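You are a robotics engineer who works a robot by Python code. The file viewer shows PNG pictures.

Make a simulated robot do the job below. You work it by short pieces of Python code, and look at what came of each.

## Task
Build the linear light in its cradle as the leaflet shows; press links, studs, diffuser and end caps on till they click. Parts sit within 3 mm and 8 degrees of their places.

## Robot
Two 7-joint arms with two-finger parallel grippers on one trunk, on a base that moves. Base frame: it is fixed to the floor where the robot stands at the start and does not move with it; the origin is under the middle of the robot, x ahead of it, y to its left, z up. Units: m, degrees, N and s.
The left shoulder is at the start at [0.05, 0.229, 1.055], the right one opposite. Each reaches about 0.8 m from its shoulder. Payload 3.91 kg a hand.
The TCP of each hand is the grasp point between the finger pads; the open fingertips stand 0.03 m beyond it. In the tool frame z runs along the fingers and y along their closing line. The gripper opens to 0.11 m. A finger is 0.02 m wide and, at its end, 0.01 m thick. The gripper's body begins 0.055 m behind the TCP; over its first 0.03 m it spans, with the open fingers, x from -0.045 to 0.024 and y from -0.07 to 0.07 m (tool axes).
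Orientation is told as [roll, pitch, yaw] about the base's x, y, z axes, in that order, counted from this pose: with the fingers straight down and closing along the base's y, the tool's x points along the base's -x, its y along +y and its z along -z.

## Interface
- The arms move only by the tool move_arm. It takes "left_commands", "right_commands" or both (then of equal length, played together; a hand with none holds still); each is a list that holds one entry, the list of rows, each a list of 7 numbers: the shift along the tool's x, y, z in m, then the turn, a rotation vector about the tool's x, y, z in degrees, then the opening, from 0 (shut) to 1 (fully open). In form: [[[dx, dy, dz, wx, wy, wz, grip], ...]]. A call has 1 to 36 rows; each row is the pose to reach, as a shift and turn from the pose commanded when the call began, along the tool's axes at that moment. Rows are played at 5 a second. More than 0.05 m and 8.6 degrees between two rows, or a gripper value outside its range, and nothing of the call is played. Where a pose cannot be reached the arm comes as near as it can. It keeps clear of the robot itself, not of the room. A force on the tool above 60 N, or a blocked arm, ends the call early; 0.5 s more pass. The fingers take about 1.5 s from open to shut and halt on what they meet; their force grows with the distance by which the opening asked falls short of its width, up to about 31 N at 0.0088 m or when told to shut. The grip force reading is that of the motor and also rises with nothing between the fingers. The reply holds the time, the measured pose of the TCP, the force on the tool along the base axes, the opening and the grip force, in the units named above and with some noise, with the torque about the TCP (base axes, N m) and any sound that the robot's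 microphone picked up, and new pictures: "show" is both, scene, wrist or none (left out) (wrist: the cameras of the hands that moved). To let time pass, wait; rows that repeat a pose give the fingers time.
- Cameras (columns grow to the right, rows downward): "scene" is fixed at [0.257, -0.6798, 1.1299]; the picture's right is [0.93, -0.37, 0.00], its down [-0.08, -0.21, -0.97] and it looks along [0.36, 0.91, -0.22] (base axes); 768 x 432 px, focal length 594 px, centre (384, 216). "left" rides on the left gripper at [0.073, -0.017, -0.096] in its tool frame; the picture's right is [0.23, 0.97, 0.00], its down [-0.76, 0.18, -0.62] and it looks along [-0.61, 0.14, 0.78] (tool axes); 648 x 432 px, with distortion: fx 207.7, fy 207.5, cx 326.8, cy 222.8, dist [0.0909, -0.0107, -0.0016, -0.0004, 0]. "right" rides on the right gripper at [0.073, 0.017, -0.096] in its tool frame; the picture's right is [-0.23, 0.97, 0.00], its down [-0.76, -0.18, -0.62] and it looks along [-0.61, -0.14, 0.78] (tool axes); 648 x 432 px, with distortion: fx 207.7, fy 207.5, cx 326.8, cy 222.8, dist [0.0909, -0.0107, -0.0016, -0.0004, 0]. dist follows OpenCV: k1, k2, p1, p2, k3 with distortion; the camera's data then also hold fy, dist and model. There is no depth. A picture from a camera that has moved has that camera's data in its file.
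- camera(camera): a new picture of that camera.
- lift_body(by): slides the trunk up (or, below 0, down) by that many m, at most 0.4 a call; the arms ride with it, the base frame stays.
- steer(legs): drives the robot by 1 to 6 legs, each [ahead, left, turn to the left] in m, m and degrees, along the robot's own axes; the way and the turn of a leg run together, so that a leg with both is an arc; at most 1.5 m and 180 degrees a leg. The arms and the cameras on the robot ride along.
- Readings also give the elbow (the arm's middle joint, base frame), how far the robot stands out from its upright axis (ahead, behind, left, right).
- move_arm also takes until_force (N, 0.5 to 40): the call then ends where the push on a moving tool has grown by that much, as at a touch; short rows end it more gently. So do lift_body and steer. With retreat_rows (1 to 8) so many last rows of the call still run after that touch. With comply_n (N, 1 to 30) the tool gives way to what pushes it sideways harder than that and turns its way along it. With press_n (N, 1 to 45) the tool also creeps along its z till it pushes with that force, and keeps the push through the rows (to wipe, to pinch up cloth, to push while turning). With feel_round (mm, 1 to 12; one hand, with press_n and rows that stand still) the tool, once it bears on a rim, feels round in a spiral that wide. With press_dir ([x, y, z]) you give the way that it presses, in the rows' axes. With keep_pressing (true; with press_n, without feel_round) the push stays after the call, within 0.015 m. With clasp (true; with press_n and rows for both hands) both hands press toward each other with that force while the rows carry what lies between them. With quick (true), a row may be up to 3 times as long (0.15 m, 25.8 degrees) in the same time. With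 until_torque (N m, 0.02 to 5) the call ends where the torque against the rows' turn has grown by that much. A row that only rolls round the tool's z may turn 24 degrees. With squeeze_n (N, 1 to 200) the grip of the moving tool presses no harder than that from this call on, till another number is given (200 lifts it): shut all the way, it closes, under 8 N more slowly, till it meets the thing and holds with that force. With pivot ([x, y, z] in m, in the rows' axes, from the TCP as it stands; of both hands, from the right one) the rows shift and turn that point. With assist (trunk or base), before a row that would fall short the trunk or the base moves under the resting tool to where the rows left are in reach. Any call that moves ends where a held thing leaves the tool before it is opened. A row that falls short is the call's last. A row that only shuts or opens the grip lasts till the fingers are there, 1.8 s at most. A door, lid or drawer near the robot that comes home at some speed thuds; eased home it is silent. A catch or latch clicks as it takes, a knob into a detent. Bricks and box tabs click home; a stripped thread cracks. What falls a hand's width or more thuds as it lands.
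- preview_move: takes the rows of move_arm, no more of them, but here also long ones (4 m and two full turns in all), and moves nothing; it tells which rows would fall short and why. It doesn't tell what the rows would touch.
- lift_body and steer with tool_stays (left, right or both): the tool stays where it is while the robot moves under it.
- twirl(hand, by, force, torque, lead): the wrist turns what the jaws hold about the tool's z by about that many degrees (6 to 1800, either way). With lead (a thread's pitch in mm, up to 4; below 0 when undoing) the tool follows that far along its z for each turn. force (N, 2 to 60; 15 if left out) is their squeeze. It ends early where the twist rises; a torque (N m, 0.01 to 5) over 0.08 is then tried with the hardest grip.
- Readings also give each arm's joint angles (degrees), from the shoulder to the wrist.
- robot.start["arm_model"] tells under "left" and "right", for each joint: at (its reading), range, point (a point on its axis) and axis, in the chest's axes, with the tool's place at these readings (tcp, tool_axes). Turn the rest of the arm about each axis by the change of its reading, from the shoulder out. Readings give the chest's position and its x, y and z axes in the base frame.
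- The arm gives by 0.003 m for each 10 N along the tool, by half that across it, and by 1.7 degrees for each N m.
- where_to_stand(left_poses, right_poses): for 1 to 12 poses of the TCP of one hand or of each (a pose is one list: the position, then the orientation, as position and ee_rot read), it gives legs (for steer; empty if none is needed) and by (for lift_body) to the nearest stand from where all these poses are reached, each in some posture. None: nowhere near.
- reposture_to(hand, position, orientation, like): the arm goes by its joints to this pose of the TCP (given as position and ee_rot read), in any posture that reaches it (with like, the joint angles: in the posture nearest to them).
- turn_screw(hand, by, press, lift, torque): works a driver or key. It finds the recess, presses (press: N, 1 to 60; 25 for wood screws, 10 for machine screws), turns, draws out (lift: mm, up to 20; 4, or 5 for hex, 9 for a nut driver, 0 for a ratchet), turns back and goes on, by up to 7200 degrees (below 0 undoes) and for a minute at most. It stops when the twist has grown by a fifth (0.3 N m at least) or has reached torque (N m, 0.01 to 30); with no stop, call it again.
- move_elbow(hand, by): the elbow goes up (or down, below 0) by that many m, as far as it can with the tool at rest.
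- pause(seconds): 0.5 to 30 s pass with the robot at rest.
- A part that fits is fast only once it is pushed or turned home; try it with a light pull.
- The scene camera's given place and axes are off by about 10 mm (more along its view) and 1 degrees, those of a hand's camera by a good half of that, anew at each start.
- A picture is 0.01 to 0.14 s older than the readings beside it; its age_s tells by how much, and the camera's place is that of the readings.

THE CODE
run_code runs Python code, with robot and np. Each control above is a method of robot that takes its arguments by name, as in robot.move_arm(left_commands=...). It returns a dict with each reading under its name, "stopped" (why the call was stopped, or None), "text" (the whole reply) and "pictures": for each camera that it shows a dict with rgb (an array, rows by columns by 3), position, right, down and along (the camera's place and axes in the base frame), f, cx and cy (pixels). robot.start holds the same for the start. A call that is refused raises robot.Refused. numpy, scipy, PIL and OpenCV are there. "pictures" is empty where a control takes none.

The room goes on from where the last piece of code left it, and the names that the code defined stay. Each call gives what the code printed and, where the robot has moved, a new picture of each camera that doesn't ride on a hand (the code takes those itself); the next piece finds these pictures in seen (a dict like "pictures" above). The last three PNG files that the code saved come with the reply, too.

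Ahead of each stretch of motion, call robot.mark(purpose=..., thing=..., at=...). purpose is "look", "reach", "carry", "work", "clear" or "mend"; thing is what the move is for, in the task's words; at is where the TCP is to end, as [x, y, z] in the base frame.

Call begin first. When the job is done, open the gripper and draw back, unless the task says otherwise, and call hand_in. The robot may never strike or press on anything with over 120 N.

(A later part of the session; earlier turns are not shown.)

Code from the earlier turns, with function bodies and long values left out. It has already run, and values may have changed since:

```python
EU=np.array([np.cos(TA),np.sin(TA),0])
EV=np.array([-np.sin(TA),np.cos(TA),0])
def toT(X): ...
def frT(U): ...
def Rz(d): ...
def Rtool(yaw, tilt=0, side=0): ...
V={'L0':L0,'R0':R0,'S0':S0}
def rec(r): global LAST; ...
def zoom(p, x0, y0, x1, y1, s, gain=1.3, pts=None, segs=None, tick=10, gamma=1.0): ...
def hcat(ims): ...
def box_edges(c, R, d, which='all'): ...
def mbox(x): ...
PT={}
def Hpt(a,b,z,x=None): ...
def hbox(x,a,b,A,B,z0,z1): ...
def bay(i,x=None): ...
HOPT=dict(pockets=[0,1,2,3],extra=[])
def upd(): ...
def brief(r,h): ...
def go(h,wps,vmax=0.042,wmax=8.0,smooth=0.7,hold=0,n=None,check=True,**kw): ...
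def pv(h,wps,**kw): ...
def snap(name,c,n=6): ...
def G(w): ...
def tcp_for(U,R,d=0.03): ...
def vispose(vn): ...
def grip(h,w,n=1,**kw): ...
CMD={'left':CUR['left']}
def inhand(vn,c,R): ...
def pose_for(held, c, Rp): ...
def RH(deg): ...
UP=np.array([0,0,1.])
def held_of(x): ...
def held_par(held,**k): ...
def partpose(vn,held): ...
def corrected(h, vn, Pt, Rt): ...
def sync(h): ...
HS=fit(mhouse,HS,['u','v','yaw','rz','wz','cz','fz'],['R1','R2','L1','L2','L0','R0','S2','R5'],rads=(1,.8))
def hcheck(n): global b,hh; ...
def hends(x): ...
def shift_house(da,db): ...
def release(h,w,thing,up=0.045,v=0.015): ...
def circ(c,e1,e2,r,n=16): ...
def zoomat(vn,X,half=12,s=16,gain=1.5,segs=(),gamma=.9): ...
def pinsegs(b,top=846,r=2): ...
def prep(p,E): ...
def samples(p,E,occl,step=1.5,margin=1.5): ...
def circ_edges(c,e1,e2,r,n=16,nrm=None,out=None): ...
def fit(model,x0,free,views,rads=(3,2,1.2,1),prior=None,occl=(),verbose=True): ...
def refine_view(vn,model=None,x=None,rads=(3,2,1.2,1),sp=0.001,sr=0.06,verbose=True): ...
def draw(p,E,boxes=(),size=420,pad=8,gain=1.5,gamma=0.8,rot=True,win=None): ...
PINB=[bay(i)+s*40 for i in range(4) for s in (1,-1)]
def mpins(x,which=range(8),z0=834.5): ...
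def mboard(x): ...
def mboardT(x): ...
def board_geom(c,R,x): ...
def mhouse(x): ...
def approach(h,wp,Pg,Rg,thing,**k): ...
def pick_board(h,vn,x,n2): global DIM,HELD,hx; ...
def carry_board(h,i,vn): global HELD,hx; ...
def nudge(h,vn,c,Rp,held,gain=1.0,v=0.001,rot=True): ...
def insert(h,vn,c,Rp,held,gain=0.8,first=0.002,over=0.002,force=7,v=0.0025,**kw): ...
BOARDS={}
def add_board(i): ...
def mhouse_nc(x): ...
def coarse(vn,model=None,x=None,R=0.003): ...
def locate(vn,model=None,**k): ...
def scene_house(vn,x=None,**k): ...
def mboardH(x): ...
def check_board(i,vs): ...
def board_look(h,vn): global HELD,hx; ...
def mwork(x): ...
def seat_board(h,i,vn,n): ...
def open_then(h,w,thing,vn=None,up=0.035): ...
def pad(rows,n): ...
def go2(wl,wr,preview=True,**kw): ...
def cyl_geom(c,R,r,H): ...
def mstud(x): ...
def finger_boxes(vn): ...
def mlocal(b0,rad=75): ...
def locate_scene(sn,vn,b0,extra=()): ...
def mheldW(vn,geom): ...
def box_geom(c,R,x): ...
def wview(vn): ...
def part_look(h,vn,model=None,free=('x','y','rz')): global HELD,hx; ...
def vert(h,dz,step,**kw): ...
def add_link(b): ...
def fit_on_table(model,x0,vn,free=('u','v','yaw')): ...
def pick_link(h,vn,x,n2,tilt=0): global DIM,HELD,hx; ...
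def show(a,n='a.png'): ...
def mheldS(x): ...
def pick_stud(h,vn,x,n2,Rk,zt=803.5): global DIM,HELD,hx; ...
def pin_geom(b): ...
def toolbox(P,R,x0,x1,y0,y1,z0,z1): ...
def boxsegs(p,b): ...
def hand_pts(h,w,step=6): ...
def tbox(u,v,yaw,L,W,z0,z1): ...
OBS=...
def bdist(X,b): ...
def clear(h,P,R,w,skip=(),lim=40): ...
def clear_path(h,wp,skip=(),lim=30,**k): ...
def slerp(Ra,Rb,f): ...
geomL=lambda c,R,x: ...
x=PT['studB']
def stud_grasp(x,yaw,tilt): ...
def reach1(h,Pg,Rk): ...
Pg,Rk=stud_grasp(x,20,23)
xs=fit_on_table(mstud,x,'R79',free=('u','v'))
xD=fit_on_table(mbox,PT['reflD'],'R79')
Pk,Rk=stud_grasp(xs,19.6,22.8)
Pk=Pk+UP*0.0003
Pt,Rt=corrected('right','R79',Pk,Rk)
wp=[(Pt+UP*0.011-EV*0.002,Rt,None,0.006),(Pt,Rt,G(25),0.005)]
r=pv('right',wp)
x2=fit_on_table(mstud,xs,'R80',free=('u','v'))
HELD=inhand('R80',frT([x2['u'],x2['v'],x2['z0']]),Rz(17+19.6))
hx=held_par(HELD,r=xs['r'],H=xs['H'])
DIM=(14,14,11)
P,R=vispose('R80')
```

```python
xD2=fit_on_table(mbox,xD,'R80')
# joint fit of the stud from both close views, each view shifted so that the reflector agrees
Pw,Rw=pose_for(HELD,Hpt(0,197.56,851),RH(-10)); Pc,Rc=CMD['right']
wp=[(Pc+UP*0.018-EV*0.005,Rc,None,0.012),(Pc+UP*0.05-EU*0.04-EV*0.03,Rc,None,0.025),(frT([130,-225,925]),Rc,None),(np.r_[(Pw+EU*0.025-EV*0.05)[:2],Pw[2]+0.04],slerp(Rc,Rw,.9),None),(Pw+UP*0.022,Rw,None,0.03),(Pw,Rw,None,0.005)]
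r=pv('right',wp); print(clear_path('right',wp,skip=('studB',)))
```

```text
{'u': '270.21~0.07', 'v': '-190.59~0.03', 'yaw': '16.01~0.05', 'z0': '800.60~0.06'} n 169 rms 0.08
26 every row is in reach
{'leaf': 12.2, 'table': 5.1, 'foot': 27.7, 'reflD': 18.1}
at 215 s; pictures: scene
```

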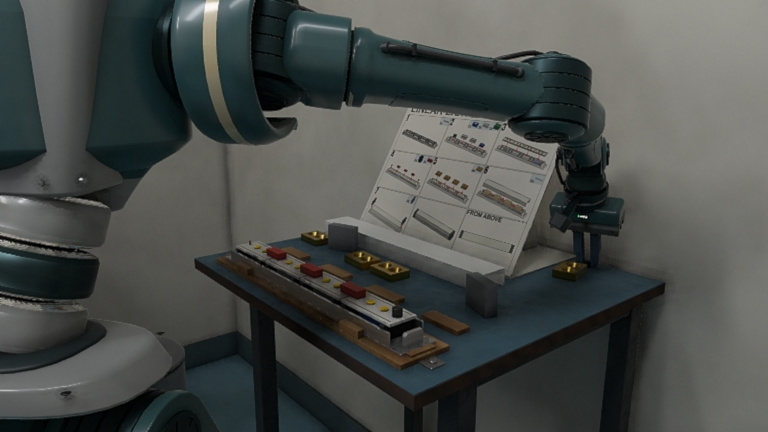

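```python
del OBS['studB']
robot.mark(purpose='carry',thing='stud',at=list(Pw-UP*0.013))
go('right',wp)
c,e=part_look('right','R81',mheldS,('x','y'))
snap('S81','scene'); locate_scene('S81','R81',197.5)
P,R=vispose('R81')
E=cyl_geom(P+R@HELD[0],R@HELD[1],hx['r']/1000,hx['H']/1000)[0]+pin_geom(PINB[0])[0]
show(hcat([draw(wview('S81'),E,pad=18,size=500),draw(wview('R81'),E,pad=12,size=500)]))
show(draw('R81',*mwork(HS),size=1000),'b.png')
```

```text
t=220.5 stop=None right T=[-135.2  183.3  881.9] rpy=[ -0.28 -23.14  -9.  ] F=[0.0, 0.3, 1.3] tq=[0.01, -0.01, -0.01] open=0.0127 gf=31.1 q=[84.7, 13.8, -101.7, 108.2, -111.8, 98.8, -33.9]
   | right joints allow a turn about the tool's z of: [210.0, -140.0]
   err vs cmd mm [ 0.5  1.3 -1.6] deg [-0.23 -0.24 -0.16]
{'x': '8.19~0.10', 'y': '0.07~0.10'} n 41 rms 0.16
R81 dv mm [-2.25 -0.91 -2.08] deg [ 0.083 -0.18   0.036] sd [0.1  0.09 0.12] n 1109
part [ -1.15 197.75 848.38] [ -0.07  -0.4  -10.12]
S81 dv mm [-0.8   0.42  0.71] deg [ 0. -0.  0.] sd [0.28 0.94 0.31] n 125
at 221 s; pictures: scene, a.png, b.png
```

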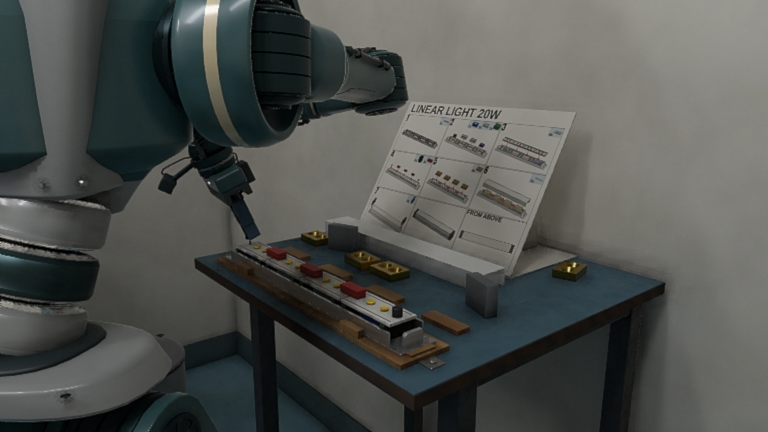

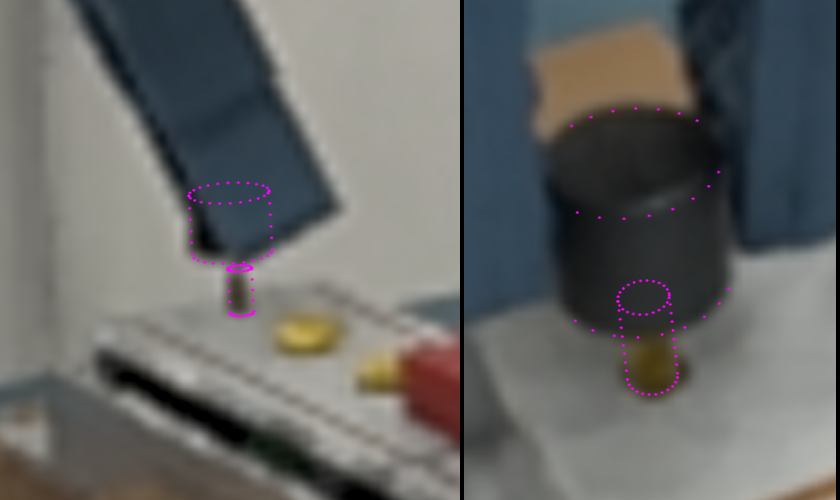

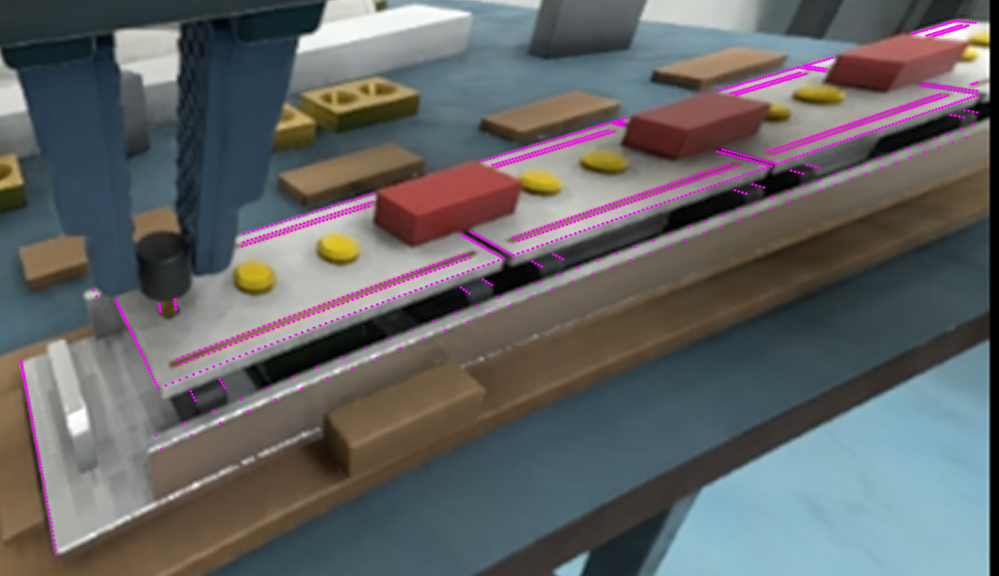

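```python
r=insert('right','R81',Hpt(0,PINB[0],838),RH(-10),HELD,0.95,first=0.0005,force=6)
c,e=part_look('right','R82',mheldS,('x','y'))
snap('S82','scene'); locate_scene('S82','R82',197.5)
P,R=vispose('R82')
E=cyl_geom(P+R@HELD[0],R@HELD[1],hx['r']/1000,hx['H']/1000)[0]
show(hcat([draw(wview('S82'),E,pad=18,size=500),draw(wview('R82'),E,pad=12,size=500)]))
```

```text
t=222.3 stop=None right T=[-135.6  182.3  870.8] rpy=[  0.25 -22.82  -9.12] F=[0.0, 3.4, 2.8] tq=[0.08, -0.09, 0.0] open=0.0127 gf=30.7 q=[83.7, 14.1, -102.6, 108.2, -113.3, 97.5, -33.6]
   | right joints allow a turn about the tool's z of: [210.0, -140.0]
   | heard: snap
   err vs cmd mm [-1.2  0.5 -0.3] deg [ 0.17 -0.37 -0.18]
{'x': '8.23~0.09', 'y': '0.03~0.11'} n 43 rms 0.15
R82 dv mm [-1.48 -1.5  -1.24] deg [ 0.035 -0.227 -0.082] sd [0.1  0.1  0.11] n 1040
part [ -0.26 196.8  838.15] [  0.39  -0.13 -10.15]
S82 dv mm [-0.45  0.32  0.68] deg [ 0. -0.  0.] sd [0.3  0.94 0.31] n 115
at 222 s; pictures: scene, a.png
```

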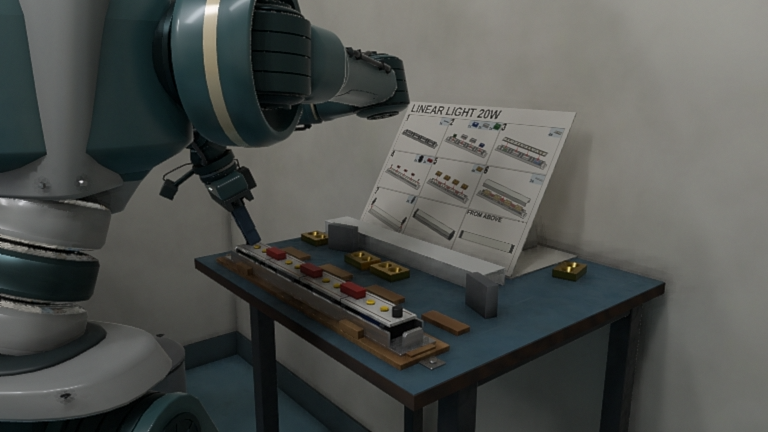

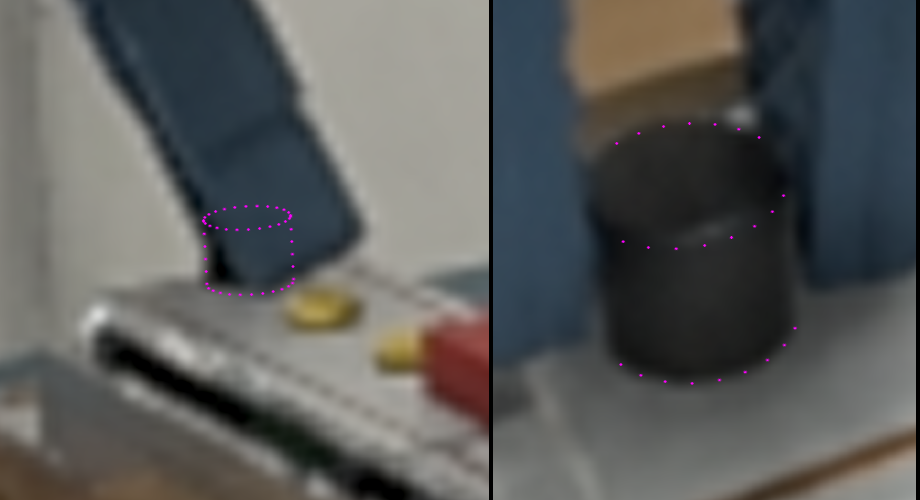

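```python
robot.mark(purpose='work',thing='stud',at=list(CMD['right'][0]))
r=vert('right',-0.0045,0.0015,until_force=9)
r=vert('right',0.003,0.0006,until_force=3.0 if not r['stopped'] else 1.6)
c,e=part_look('right','R83',mheldS,('x','y'))
x=PT['reflD']; print(x)
def refl_grasp(x,yaw,tilt,zc=803):
    Rk=Rtool(yaw,tilt); t=np.radians(abs(tilt))
    return tcp_for([x['u'],x['v'],zc+10*np.sin(t)],Rk),Rk
for yaw,w,tilts in ((16,50,(0,10,15,20,25,30)),(-164,50,(0,-10,-20,-30)),(-74,68,(0,-10,-15,-20,-25))):
    for tilt in tilts:
        Pg,Rk=refl_grasp(x,yaw,tilt); print(yaw,tilt,clear('right',Pg,Rk,w,skip=('reflD','table')),clear('right',Pg+UP*.02,Rk,w,skip=('reflD','table')),reach1('right',Pg,Rk)[:100])
```

```text
t=223.7 stop=stopped in row 3 (right hand): the force on the tool changed by as much as was asked; the commanded pose now lies on the row's line, as far along as the tool got right T=[-135.8  183.2  869.9] rpy=[  0.27 -23.01  -9.13] F=[0.2, 0.5, -0.1] tq=[-0.04, 0.03, 0.01] open=0.0127 gf=31.1 q=[83.7, 13.9, -102.7, 108.1, -113.4, 97.5, -33.6]
   | right joints allow a turn about the tool's z of: [210.0, -140.0]
   | stopped in row 3 (right hand): the force on the tool changed by as much as was asked; the commanded pose now lies on the row's line, as far along as the tool got
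   err vs cmd mm [-1.4  1.5  3.3] deg [ 0.16 -0.56 -0.19]
t=224.6 stop=stopped in row 2 (right hand): the force on the tool changed by as much as was asked; the commanded pose now lies on the row's line, as far along as the tool got right T=[-135.8  183.3  869.9] rpy=[  0.31 -23.02  -9.16] F=[-1.0, 0.3, 0.4] tq=[0.03, 0.05, -0.01] open=0.0127 gf=31.0 q=[83.7, 13.9, -102.7, 108.1, -113.4, 97.6, -33.5]
   | right joints allow a turn about the tool's z of: [210.0, -140.0]
   | stopped in row 2 (right hand): the force on the tool changed by as much as was asked; the commanded pose now lies on the row's line, as far along as the tool got
   err vs cmd mm [ 0.  0. -3.] deg [ 0.04 -0.01 -0.01]
{'x': '8.20~0.08', 'y': '0.06~0.10'} n 42 rms 0.13
R83 dv mm [ 0.71 -1.53 -0.07] deg [ 0.003 -0.16  -0.156] sd [0.1  0.1  0.12] n 1028
part [  0.09 197.39 837.58] [  0.43  -0.27 -10.19]
{'u': 269.664293476813, 'v': -191.2187012960177, 'yaw': 15.98055745075794, 'L': np.float64(57.981487270151426), 'W': np.float64(40.09171172258166), 'z0': 800.3902913053814, 'H': np.float64(13.765310079447294)}
16 0 {'leaf': -2.1, 'foot': 9.8} {'leaf': -5.1, 'foot': 21.4} every row is in reach
16 10 {'leaf': -2.4, 'foot': 10.2} {'leaf': -4.4, 'foot': 24.2} every row is in reach
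16 15 {'leaf': -1.8, 'foot': 10.8} {'leaf': -2.7, 'foot': 24.4} every row is in reach
16 20 {'leaf': -0.2, 'foot': 11.6} {'leaf': -1.4, 'foot': 24.3} every row is in reach
16 25 {'leaf': 1.5, 'foot': 12.5} {'leaf': 0.1, 'foot': 24.3} every row is in reach
16 30 {'leaf': 2.3, 'foot': 13.1} {'leaf': 2.2, 'foot': 24.2} every row is in reach
-164 0 {'leaf': -2.1, 'wall': 12.8, 'foot': 9.8} {'leaf': -5.1, 'wall': 12.8, 'foot': 21.4} every row is in reach
-164 -10 {'leaf': -2.4, 'wall': 33.8, 'foot': 10.2} {'leaf': -4.4, 'wall': 33.8, 'foot': 24.2} every row is in reach
-164 -20 {'leaf': -0.2, 'foot': 11.6} {'leaf': -1.4, 'foot': 24.3} every row is in reach
-164 -30 {'leaf': 2.3, 'foot': 13.1} {'leaf': 2.2, 'foot': 24.2} every row is in reach
-74 0 {'leaf': -6.0, 'foot': 24.5} {'leaf': -6.0, 'foot': 31.0} every row is in reach
-74 -10 {'leaf': -5.9, 'foot': 24.7} {'leaf': -5.9, 'foot': 33.3} every row is in reach
-74 -15 {'leaf': -5.2, 'foot': 25.2} {'leaf': -5.3, 'foot': 34.6} every row is in reach
-74 -20 {'leaf': 1.7, 'wall': 34.3, 'foot': 25.7} {'leaf': -0.2, 'wall': 34.3, 'foot': 36.0} every row is in reach
-74 -25 {'leaf': 13.7, 'wall': 28.2, 'foot': 26.5} {'leaf': 10.4, 'wall': 28.2, 'foot': 37.4} every row is in reach
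at 225 s; pictures: scene
```

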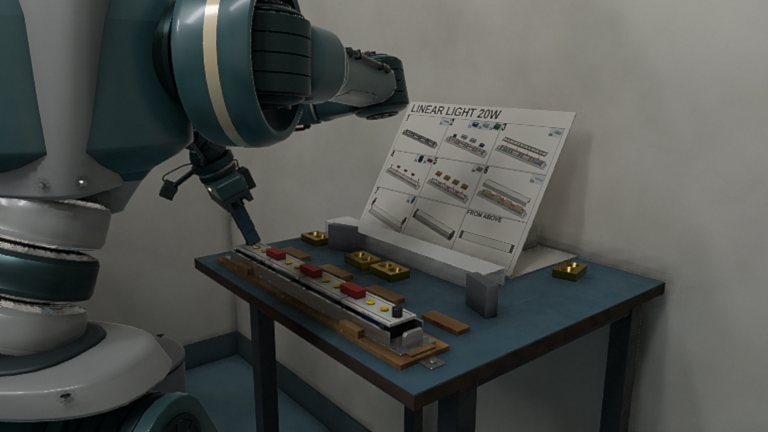

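```python
def refl_grasp(x,yaw,tilt,s=0,zc=803):
    Rk=Rtool(yaw,tilt); t=np.radians(abs(tilt)); a=np.radians(x['yaw'])
    return tcp_for([x['u']+s*np.cos(a),x['v']+s*np.sin(a),zc+10*np.sin(t)],Rk),Rk
for s in (0,-8,-14,-18):
    for tilt in (20,25,30,35,40):
        Pg,Rk=refl_grasp(x,16,tilt,s); print(s,tilt,clear('right',Pg,Rk,50,skip=('reflD','table')),clear('right',Pg+UP*.016,Rk,50,skip=('reflD','table')),reach1('right',Pg,Rk)[:60])
```

```text
0 20 {'leaf': -0.2, 'foot': 11.6} {'leaf': -0.8, 'foot': 21.3} every row is in reach
0 25 {'leaf': 1.5, 'foot': 12.5} {'leaf': 0.1, 'foot': 21.3} every row is in reach
0 30 {'leaf': 2.3, 'foot': 13.1} {'leaf': 2.2, 'foot': 21.2} every row is in reach
0 35 {'leaf': 4.3, 'foot': 13.6} {'leaf': 4.3, 'foot': 21.1} every row is in reach
0 40 {'leaf': 6.2, 'foot': 13.7, 'diff': 37.9} {'leaf': 8.5, 'foot': 21.0} every row is in reach
-8 20 {'leaf': 1.4, 'foot': 13.5} {'leaf': 0.2, 'foot': 22.9} every row is in reach
-8 25 {'leaf': 2.3, 'foot': 14.4} {'leaf': 2.3, 'foot': 22.9} every row is in reach
-8 30 {'leaf': 4.4, 'foot': 15.1} {'leaf': 4.9, 'foot': 22.8} every row is in reach
-8 35 {'leaf': 6.5, 'foot': 15.5} {'leaf': 10.0, 'foot': 22.7} every row is in reach
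-8 40 {'leaf': 9.7, 'foot': 15.8, 'diff': 39.9} {'leaf': 15.1, 'foot': 22.6} every row is in reach
-14 20 {'leaf': 2.1, 'foot': 15.0} {'leaf': 1.9, 'foot': 24.2} every row is in reach
-14 25 {'leaf': 4.0, 'foot': 15.8} {'leaf': 4.2, 'foot': 24.2} every row is in reach
-14 30 {'leaf': 6.1, 'foot': 16.6} {'leaf': 9.4, 'foot': 24.1} every row is in reach
-14 35 {'leaf': 9.5, 'foot': 17.0} {'leaf': 15.0, 'foot': 24.0} every row is in reach
-14 40 {'leaf': 14.1, 'foot': 17.4} {'leaf': 16.9, 'foot': 23.8} every row is in reach
-18 20 {'leaf': 3.0, 'foot': 16.0} {'leaf': 3.0, 'foot': 25.1} every row is in reach
-18 25 {'leaf': 5.1, 'foot': 16.8} {'leaf': 6.8, 'foot': 25.0} every row is in reach
-18 30 {'leaf': 7.7, 'foot': 17.6} {'leaf': 12.7, 'foot': 24.9} every row is in reach
-18 35 {'leaf': 12.4, 'foot': 18.0} {'leaf': 16.8, 'foot': 24.8} every row is in reach
-18 40 {'leaf': 17.3, 'foot': 18.5, 'cap2': 37.8, 'diff': 38.4} {'leaf': 17.5, 'foot': 24.7} every row is in reach
at 225 s; pictures: scene
```

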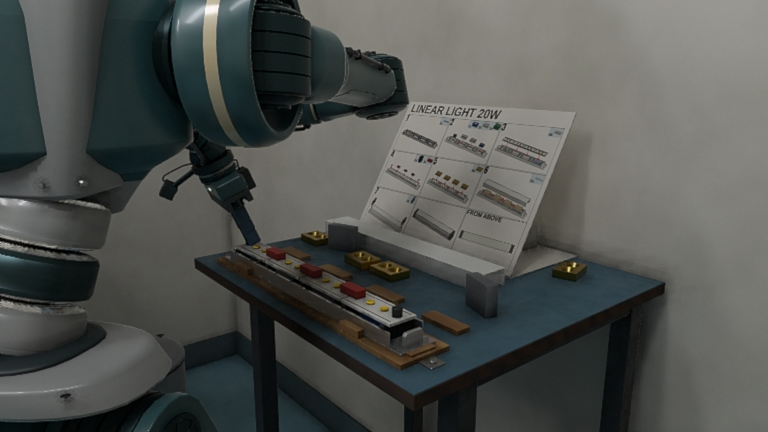

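```python
Pg,Rk=refl_grasp(x,16,37,-16)
Hd=(Rk.T@(frT([x['u'],x['v'],800.4])-Pg),Rk.T@Rz(17+x['yaw']))
print(Hd[0]*1e3,clear('right',Pg,Rk,50,skip=('reflD','table')))
for i in range(4):
    for yw in (-90,90):
        Pw,Rw=pose_for(Hd,Hpt(0,bay(i),838),RH(yw))
        t=reach1('right',Pw,Rw); print(i,yw,t[:200])
```

```text
[-7.5916 -0.0054 46.5118] {'leaf': 12.8, 'foot': 17.7}
0 -90 every row is in reach
0 90 every row is in reach
1 -90 every row is in reach
1 90 right hand would fall short: row 1 (row 1: joint 4 at its end (1 is at the shoulder); short by 0.077 m and 42.0 degrees; the last pose is in reach with the trunk moved by 0.05 m; with assist the robot
2 -90 every row is in reach
2 90 right hand would fall short: row 1 (row 1: joint 4 at its end (1 is at the shoulder); short by 0.17 m and 59.0 degrees; the last pose is in reach with the trunk moved by 0.05 m; with assist the robot 
3 -90 every row is in reach
3 90 right hand would fall short: row 1 (row 1: joint 4 at its end (1 is at the shoulder); short by 0.265 m and 67.0 degrees; another posture of the arm reaches the last pose; with assist the robot looks f
at 225 s; pictures: scene
```

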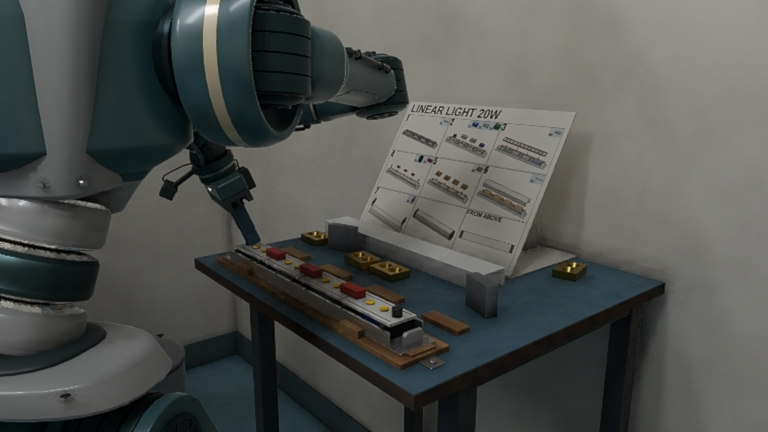

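```python
wp=open_then('right',19,'stud','R83',up=0.03); print(LAST['right_wrist_force'])
HOPT['extra'].append(lambda:hbox(HS,0,197.5,15,15,837.5,850)); HOPT['pins']=[]
Pc,Rc=CMD['right']; Ax=Rz(17+16)@np.array([1.,0,0])
wp+=[(frT([-110,140,925]),slerp(Rc,Rk,.08),G(26)),(frT([120,-215,915]),slerp(Rc,Rk,.9),G(50)),(Pg+UP*0.04-Ax*0.03-EV*0.005,Rk,None),(Pg+UP*0.020-Ax*0.004,Rk,None,0.008)]
r=pv('right',wp+[(Pg,Rk,None)]); print(clear_path('right',wp),clear_path('right',wp+[(Pg,Rk,None)]))
```

```text
t=225.2 stop=None right T=[-135.5  182.   870.1] rpy=[ -0.08 -22.61  -8.98] F=[-0.2, 1.2, 0.1] tq=[-0.01, 0.0, 0.0] open=0.0189 gf=0.1 q=[83.7, 14.1, -102.6, 108.1, -112.9, 97.6, -33.9]
   | left_mean force: [0.08, 0.11, 0.02]
   | right_mean force: [-0.35, 0.73, 0.22]
   | right joints allow a turn about the tool's z of: [210.0, -140.0]
   err vs cmd mm [ 0.2  0.4 -0. ] deg [-0.35  0.59  0.14]
[-0.2, 1.2, 0.1]
22 every row is in reach
{'leaf': 16.9, 'reflD': 10.0, 'table': 23.0, 'foot': 27.8} {'leaf': 12.8, 'reflD': 4.7, 'table': 3.0, 'foot': 17.7}
at 225 s; pictures: scene
```

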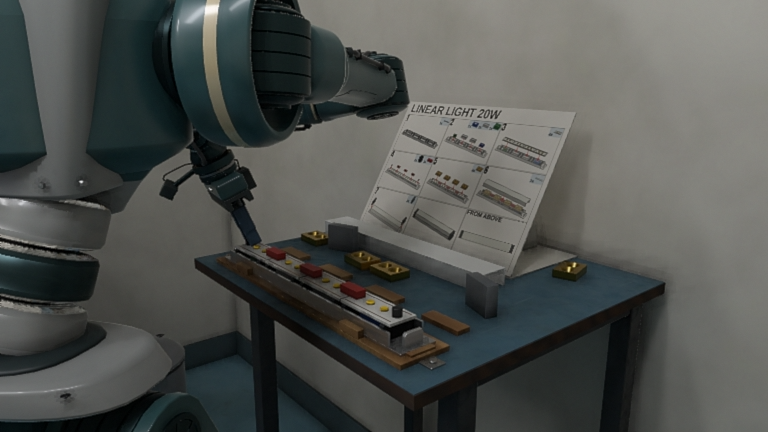

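```python
r=approach('right',wp,Pg,Rk,'reflector')
snap('R84','right'); snap('S84','scene')
xD=fit_on_table(mbox,PT['reflD'],'R84')
show(hcat([draw('R84',*mbox(xD)),np.clip(V['R84']['rgb'][::-1,::-1]*1.4,0,255).astype(np.uint8)]))
show(zoom(V['S84'],220,225,440,345,5,tick=0,gain=1.5),'b.png')
```

```text
22 every row is in reach
t=229.8 stop=None right T=[ 234.1 -198.9  851.2] rpy=[ -0.12 -36.38  16.23] F=[0.7, -0.2, 0.7] tq=[0.04, -0.02, 0.04] open=0.0498 gf=0.1 q=[92.4, 93.4, -119.2, 98.5, -126.4, 35.7, -127.2]
   | right joints allow a turn about the tool's z of: [300.0, -40.0]
   err vs cmd mm [ 1.1  2.8 -1.8] deg [-0.27  0.57  0.16]
{'u': '269.43~0.18', 'v': '-190.73~0.05', 'yaw': '16.13~0.12', 'z0': '799.62~0.10'} n 180 rms 0.09
at 230 s; pictures: scene, a.png, b.png
```

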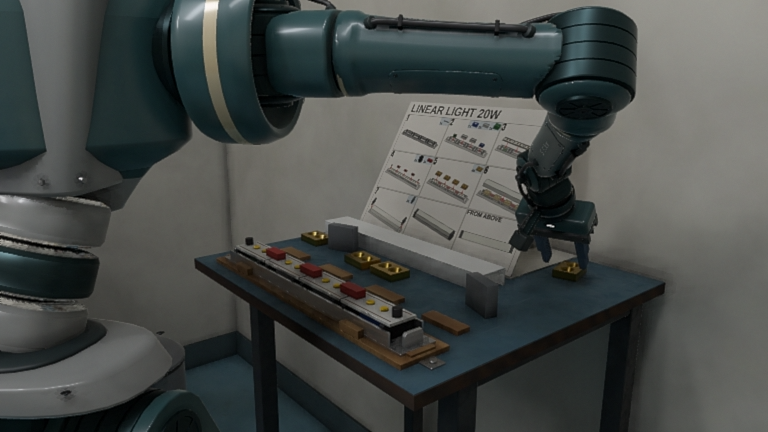

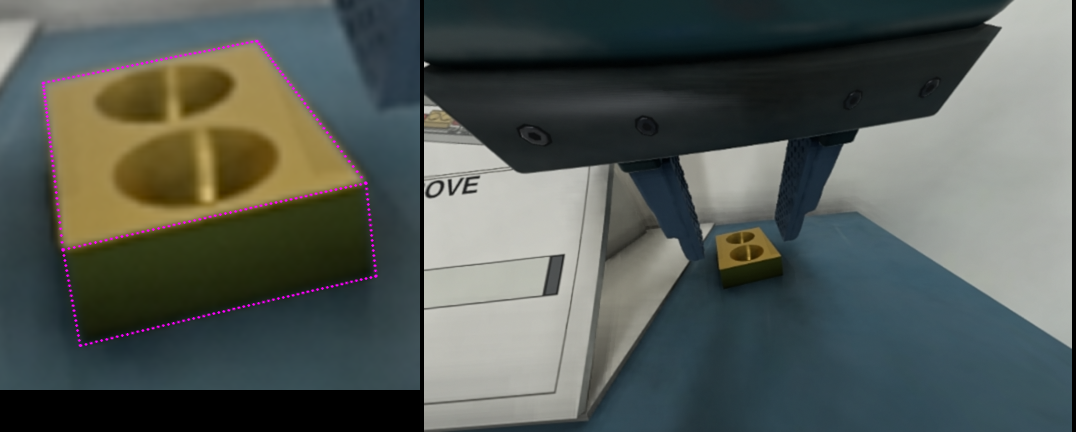

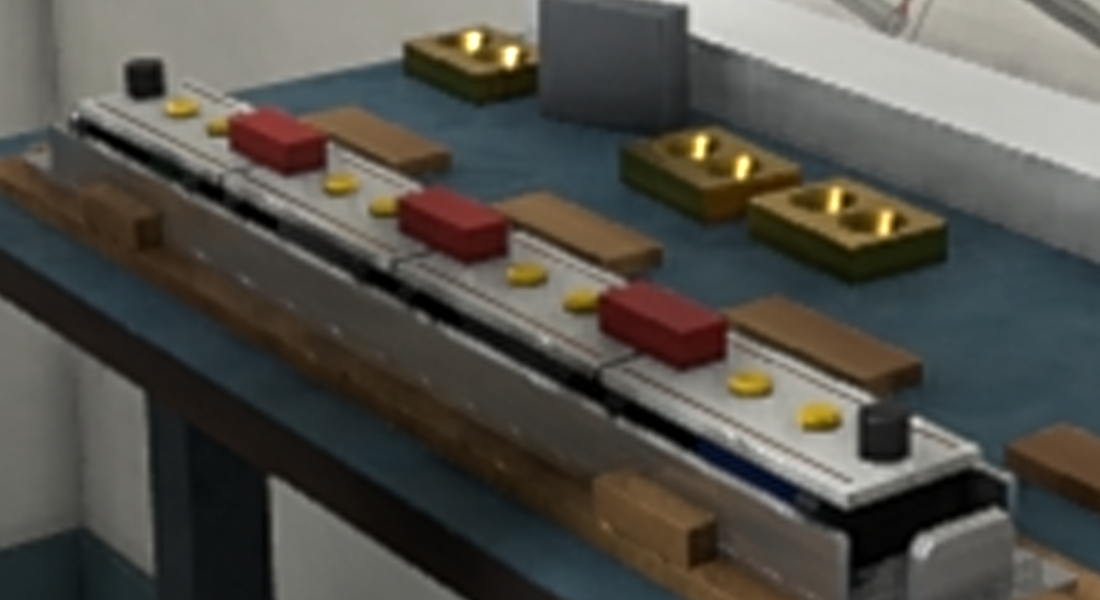

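```python
print(toT(np.array(LAST['right_elbow'])))
def refl_geom(c,R,x):
    b=(c+R[:,2]*x['H']/2000,R,np.array([x['L'],x['W'],x['H']])/1000); E=box_edges(*b)
    for s in (1,-1): E=E+circ_edges(c+R[:,2]*x['H']/1000+R[:,0]*s*x['hs']/1000,R[:,0],R[:,1],x['hr']/1000,24,R[:,2])
    return E,[b]
def mrefl(x): return refl_geom(frT([x['u'],x['v'],x['z0']]),Rz(17+x['yaw']),x)
xr=fit(mrefl,dict(PT['reflD'],hs=14,hr=12),['u','v','yaw','hs','hr','W','z0'],['R79'],rads=(3,2,1.2,1),prior=dict(z0=.2,W=.2))
xr2=fit(mrefl,dict(xD,hs=xr['hs'],hr=xr['hr']),['u','v','yaw','L','W','H','z0'],['R84'],rads=(2,1.2,1),prior=dict(z0=.3,W=.2))
show(hcat([draw('R79',*mrefl(xr)),draw('R84',*mrefl(xr2))]))
Pk,Rk=refl_grasp(xD,xD['yaw'],37,-16,zc=xD['z0']+3)
Pt,Rt=corrected('right','R84',Pk,Rk)
go('right',[(Pt,Rt,G(48))],vmax=0.006)
grip('right',0,squeeze_n=200)
snap('R85','right'); snap('S85','scene')
```

```text
[ -71.0619 -412.3409 1141.    ]
{'u': '269.71~0.11', 'v': '-191.19~0.05', 'yaw': '15.98~0.05', 'hs': '14.00~0.05', 'hr': '12.08~0.04', 'W': '40.11~0.06', 'z0': '800.34~0.14'} n 205 rms 0.09
{'u': '270.25~0.37', 'v': '-190.59~0.07', 'yaw': '16.14~0.11', 'L': '58.36~0.21', 'W': '40.21~0.11', 'H': '13.83~0.08', 'z0': '799.19~0.21'} n 231 rms 0.1
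t=231.1 stop=None right T=[ 236.3 -200.9  834.9] rpy=[ -0.1  -37.28  16.05] F=[-1.6, -1.4, 0.2] tq=[0.01, 0.0, 0.03] open=0.0483 gf=0.0 q=[90.3, 91.8, -121.0, 96.6, -130.4, 31.7, -122.4]
   | right joints allow a turn about the tool's z of: [300.0, -50.0]
   err vs cmd mm [1.  2.3 0.5] deg [-0.24  0.3   0.05]
t=231.9 stop=None right T=[ 236.2 -200.8  834.9] rpy=[ -0.1  -37.24  16.06] F=[0.9, 0.3, -0.4] tq=[-0.01, 0.01, 0.0] open=0.0395 gf=30.9 q=[90.3, 91.7, -121.0, 96.6, -130.4, 31.7, -122.4]
   | left_mean force: [-0.1, -0.29, -0.06]
   | right_mean force: [-0.14, 0.04, 0.13]
   | right joints allow a turn about the tool's z of: [300.0, -50.0]
   err vs cmd mm [0.9 2.4 0.5] deg [-0.25  0.33  0.06]
at 232 s; pictures: scene, a.png
```

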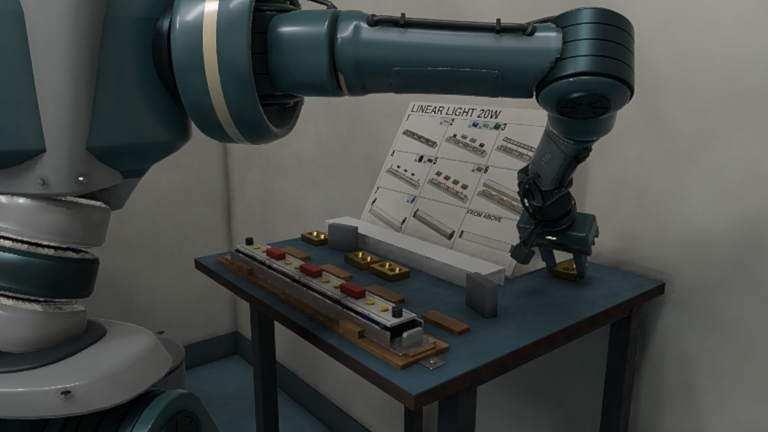

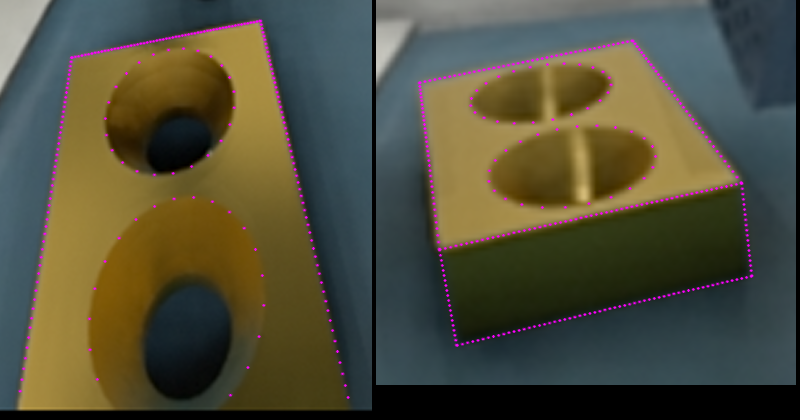

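```python
RD=dict(L=58.0,W=40.1,H=13.8,hs=14.0,hr=12.08)
def mbot(x):
    c=frT([xr['u'],xr['v'],xr['z0']+x['dz']]); R=Rz(17+xr['yaw']); return sum([circ_edges(c+R[:,0]*s*.014,R[:,0],R[:,1],x['rb']/1000,24,R[:,2]) for s in (1,-1)],[]),[]
xb=fit(mbot,dict(rb=7,dz=0.3),['rb'],['R79'],rads=(3,2,1))
def mheldR(x):
    c,R=held_of(x); return refl_geom(c,R,x)
def refl_inhand(h,vn,x):
    global HELD,hx,DIM
    x2=fit_on_table(mrefl,dict(x,**RD),vn)
    HELD=inhand(vn,frT([x2['u'],x2['v'],x2['z0']]),Rz(17+x2['yaw'])); hx=held_par(HELD,**RD); print({k:round(float(hx[k]),2) for k in ('x','y','z','rx','ry','rz')})
    DIM=(58,40,14); P,R=vispose(vn); CMD[h]=(P,R); return x2
x2=refl_inhand('right','R85',xD)
show(hcat([draw('R85',*mrefl(x2)),draw('R79',*mbot(xb))]))
Pw,Rw=pose_for(HELD,Hpt(0,bay(3),853),RH(-90)); Pc,Rc=CMD['right']
wp=[(Pc+UP*0.02-Ax*0.005,Rc,None,0.012),(Pc+UP*0.07-Ax*0.05-EV*0.01,Rc,None,0.03),(frT([90,-215,925]),slerp(Rc,Rw,.15),None),(Pw+UP*0.04+EU*0.02,slerp(Rc,Rw,.92),None),(Pw+UP*0.022,Rw,None,0.03),(Pw,Rw,None,0.005)]
r=pv('right',wp+[(Pw-UP*0.017,Rw,None)]); print(clear_path('right',wp,skip=('reflD',)))
```

```text
{'rb': '6.62~0.07'} n 44 rms 0.14
{'u': '269.29~0.29', 'v': '-191.45~0.07', 'yaw': '15.65~0.18', 'z0': '800.28~0.11'} n 203 rms 0.13
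{'x': -6.72, 'y': 0.02, 'z': 48.47, 'rx': 0.2, 'ry': 37.21, 'rz': 0.47}
24 right hand would fall short: row 10, 11, 12, 13, 14, 15, 16, 17, 18, 19, 20, 21, 22, 23 (row 10: joint 4 at its end (1 is at the shoulder); short by 0.015 m and 5.0 degrees; another posture of the arm reaches the last pose; with assist the robot looks for a place from which the rows are in reach)
{'leaf': 16.7, 'table': 8.7}
at 232 s; pictures: scene, a.png
```

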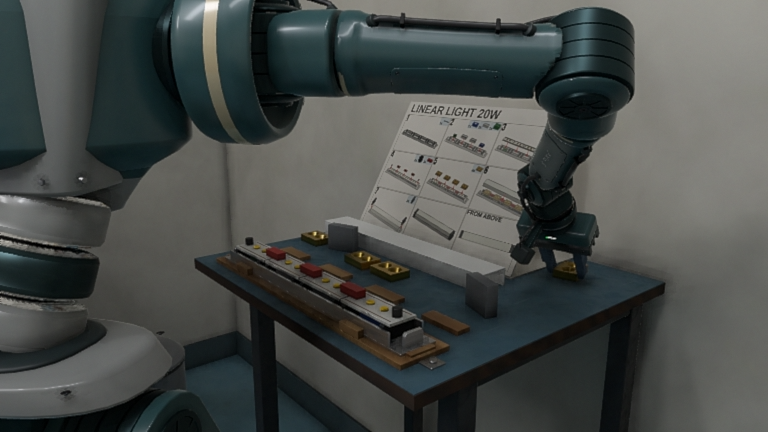

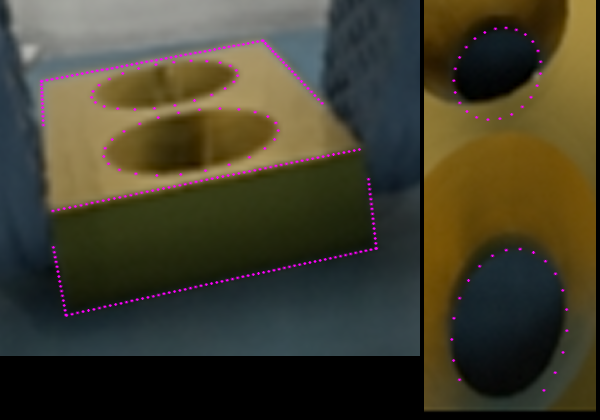

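```python
for i in (2,1):
    Pw,Rw=pose_for(HELD,Hpt(0,bay(i),853),RH(-90))
    wp=[(Pc+UP*0.02-Ax*0.005,Rc,None,0.012),(Pc+UP*0.07-Ax*0.05-EV*0.01,Rc,None,0.03),(frT([100,-185,925]),slerp(Rc,Rw,.15),None),(Pw+UP*0.04+EU*0.025-EV*0.01,slerp(Rc,Rw,.92),None),(Pw+UP*0.022,Rw,None,0.03),(Pw,Rw,None,0.005)]
    r=pv('right',wp+[(Pw-UP*0.017,Rw,None)]); print(clear_path('right',wp,skip=('reflD',)))
```

```text
24 every row is in reach
{'leaf': 16.7, 'table': 8.7}
24 every row is in reach
{'leaf': 16.7, 'table': 8.7}
at 232 s; pictures: scene
```

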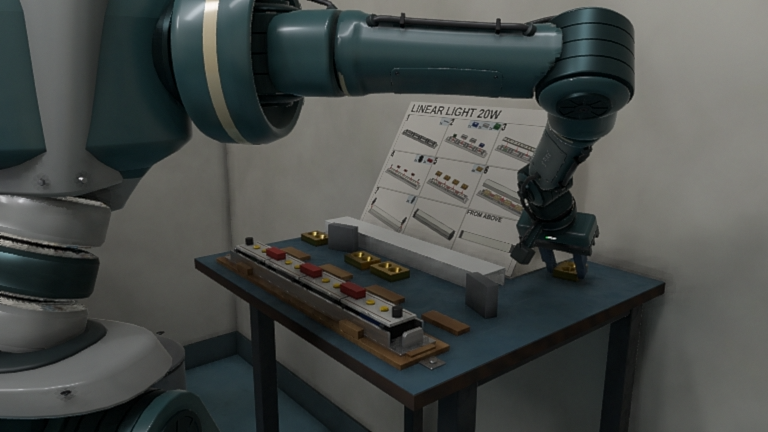

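```python
del OBS['reflD']
robot.mark(purpose='carry',thing='reflector',at=list(Pw-UP*0.015))
go('right',wp)
c,e=part_look('right','R86',mheldR,('x','y','z','rz','ry'))
snap('S86','scene'); locate_scene('S86','R86',bay(1))
h2=fit(mheldW('R86',refl_geom),hx,['x','y','z','rz','ry'],[wview('R86'),'S86'],rads=(1.5,1,.8),occl=finger_boxes('R86'))
print(partpose('R86',held_of(h2)))
show(hcat([draw(wview('R86'),*mheldW('R86',refl_geom)(h2)),draw('S86',*mheldW('R86',refl_geom)(h2),pad=20),draw('R86',*mwork(HS),size=500)]))
```

```text
t=237.0 stop=None right T=[-130.3   69.8  886.6] rpy=[ -0.47 -37.19 -88.21] F=[-0.5, 0.0, 0.0] tq=[-0.02, 0.02, 0.04] open=0.0395 gf=31.1 q=[96.2, 19.1, -117.8, 104.4, -70.8, 95.5, 29.6]
   | right joints allow a turn about the tool's z of: [160.0, -200.0]
   err vs cmd mm [-0.7 -1.1 -1. ] deg [0.01 0.29 0.38]
{'x': '-6.88~0.14', 'y': '-0.21~0.05', 'z': '49.46~0.20', 'rz': '0.54~0.11', 'ry': '37.33~0.09'} n 227 rms 0.13
R86 dv mm [ 1.45  1.22 -0.17] deg [-0.068 -0.105  0.021] sd [0.1  0.08 0.08] n 508
part [  0.9   51.27 851.41] [ -0.17   0.07 -89.68]
S86 dv mm [0.13 0.25 0.43] deg [ 0. -0. -0.] sd [0.28 0.91 0.33] n 182
{'x': '-6.94~0.10', 'y': '-0.29~0.04', 'z': '49.58~0.12', 'rz': '0.59~0.11', 'ry': '37.33~0.09'} n 336 rms 0.14
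(array([  0.8176,  51.1525, 851.3538]), array([ -0.1427,   0.0691, -89.719 ]))
at 237 s; pictures: scene, a.png
```

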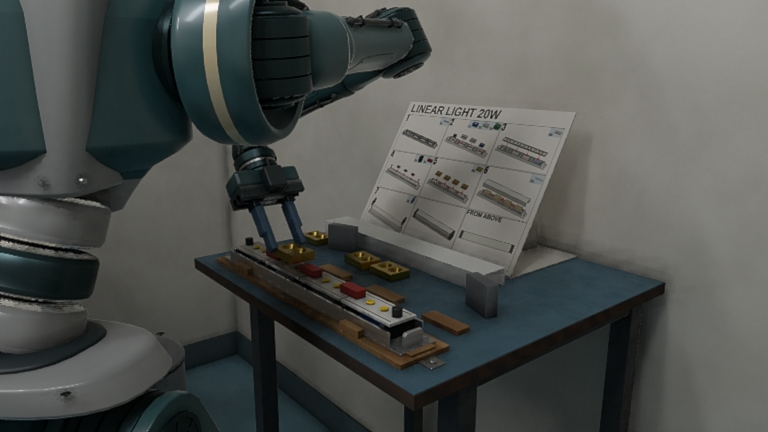

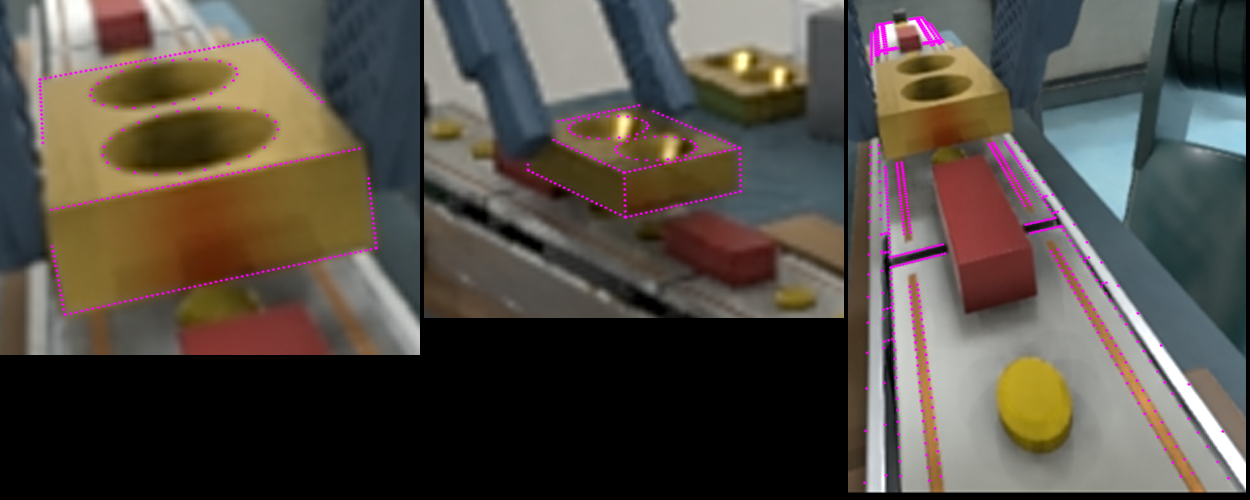

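```python
print(BOARDS)
hx=h2; HELD=held_of(hx)
tgt=lambda i,z=837.4:Hpt(BOARDS[i]['a'],BOARDS[i]['b'],z)
r=insert('right','R86',tgt(1),RH(-90),HELD,0.9,first=0.003,over=0.0015,force=4,v=0.003)
c,e=part_look('right','R87',mheldR,('x','y','z','rz','ry'))
snap('S87','scene')
show(hcat([draw(wview('R87'),*mheldW('R87',refl_geom)(hx),pad=20),draw('S87',*mheldW('R87',refl_geom)(hx),pad=20)]))
```

```text
{3: {'a': 0.21442148517146448, 'b': -157.87772330753128, 'yaw': -89.8850928759286}, 2: {'a': 0.5, 'b': -52.4, 'yaw': -90}, 1: {'a': 0.45, 'b': 52.3, 'yaw': -90}, 0: {'a': 0.45, 'b': 157.7, 'yaw': -90}}
t=239.4 stop=stopped in row 9 (right hand): the force on the tool changed by as much as was asked; the commanded pose now lies on the row's line, as far along as the tool got right T=[-129.6   71.6  873. ] rpy=[  0.09 -37.46 -88.98] F=[0.5, -0.5, 1.0] tq=[0.01, 0.01, 0.0] open=0.0395 gf=31.3 q=[94.5, 18.3, -118.7, 103.0, -72.0, 94.7, 29.9]
   | right joints allow a turn about the tool's z of: [150.0, -200.0]
   | stopped in row 9 (right hand): the force on the tool changed by as much as was asked; the commanded pose now lies on the row's line, as far along as the tool got
   err vs cmd mm [ 0.2 -0.3  0.9] deg [-0.18 -0.02  0.2 ]
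{'x': '-6.82~0.16', 'y': '-0.10~0.05', 'z': '49.31~0.22', 'rz': '0.48~0.13', 'ry': '37.28~0.09'} n 227 rms 0.13
R87 dv mm [ 1.06 -1.28 -1.3 ] deg [-0.081 -0.059 -0.117] sd [0.08 0.08 0.07] n 496
part [  1.1   51.81 837.41] [  0.25  -0.24 -90.13]
at 239 s; pictures: scene, a.png
```

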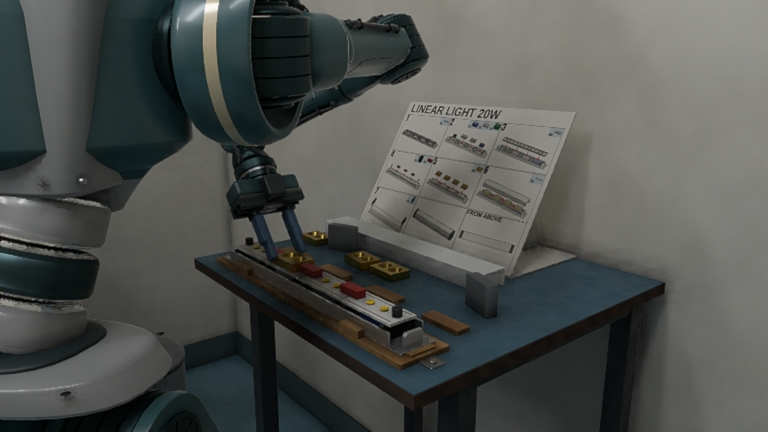

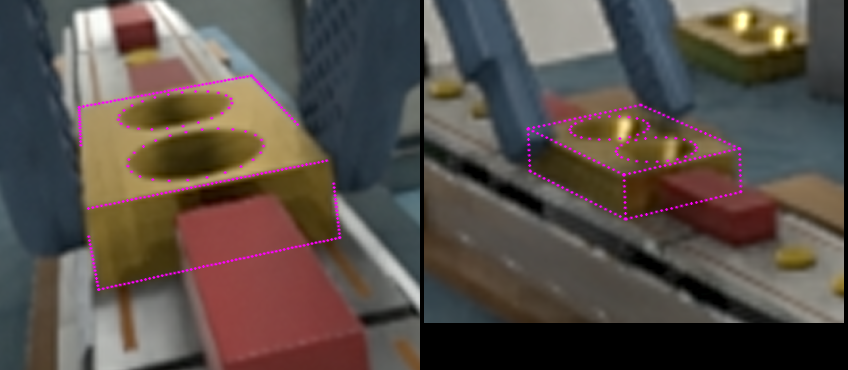

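```python
wp=open_then('right',50,'reflector','R87',up=0.03); print(LAST['right_wrist_force'])
Pc,Rc=CMD['right']
wp+=[(Pc+UP*0.06,Rtool(-80,25),None)]
pv('right',wp)
go('right',wp); snap('R88','right'); snap('S88','scene')
def add_refl(i): HOPT['extra'].append(lambda:hbox(HS,0.5,bay(i),42,60,837.5,852))
add_refl(1)
locate('R88',mwork)
def mreflH(x): return refl_geom(Hpt(x['a'],x['b'],x['z0']),RH(x['yaw']),x)
xx=fit(mreflH,dict(a=1,b=52,z0=837.4,yaw=-90,**RD),['a','b','z0','yaw'],[wview('R88')],rads=(2,1.2,1))
show(draw(wview('R88'),*mreflH(xx),pad=30))
x=PT['reflC']; robot.mark(purpose='reach',thing='reflector',at=list(tcp_for([x['u'],x['v'],803],Rtool(-92))))
r=rec(robot.steer(legs=[[0,0,-38]])); upd(); sync('left'); sync('right'); brief(r,'right'); brief(r,'left'); print(r['robot x, y, heading'])
```

```text
t=240.0 stop=None right T=[-129.5   71.6  872.9] rpy=[  0.09 -37.45 -88.98] F=[-0.7, -0.3, -0.5] tq=[-0.01, 0.03, -0.02] open=0.0501 gf=0.1 q=[94.5, 18.3, -118.7, 103.0, -72.0, 94.7, 29.9]
   | left_mean force: [-0.03, -0.25, 0.01]
   | right_mean force: [0.22, 0.13, 0.03]
   | right joints allow a turn about the tool's z of: [150.0, -200.0]
   err vs cmd mm [-1.1  0.6  0.6] deg [0.07 0.09 0.07]
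[-0.7, -0.3, -0.5]
5 every row is in reach
t=241.5 stop=None right T=[-131.    71.4  933.7] rpy=[ -0.07 -24.75 -80.03] F=[0.3, -0.4, 0.2] tq=[-0.01, -0.01, -0.01] open=0.0501 gf=0.1 q=[102.9, 26.0, -112.1, 116.4, -74.9, 92.4, 26.7]
   | right joints allow a turn about the tool's z of: [160.0, -200.0]
   err vs cmd mm [-2.6  0.4  1.4] deg [ 0.24  0.1  -0.06]
R88 dv mm [ 0.4   0.15 -0.83] deg [-0.213 -0.043  0.062] sd [0.18 0.1  0.16] n 700
{'a': '0.96~0.05', 'b': '52.75~0.18', 'z0': '837.88~0.19', 'yaw': '-90.54~0.14'} n 225 rms 0.2
t=243.6 stop=None right T=[-135.7 -161.9  932.6] rpy=[   0.    -24.65 -118.93] F=[-0.7, -0.5, 0.6] tq=[0.01, 0.01, 0.03] open=0.0501 gf=0.1 q=[102.9, 26.2, -112.1, 116.5, -75.0, 92.3, 26.7]
t=243.6 stop=None left T=[-86.  243.6 974.8] rpy=[ 0.19  0.1  88.5 ] F=[-0.2, -0.8, 0.4] tq=[0.02, 0.01, 0.0] open=0.0539 gf=0.0 q=[102.4, 64.7, -101.4, 119.9, -85.3, 87.2, -39.0]
[0.1473, 0.0063, 19.0]
at 244 s; pictures: scene, a.png
```

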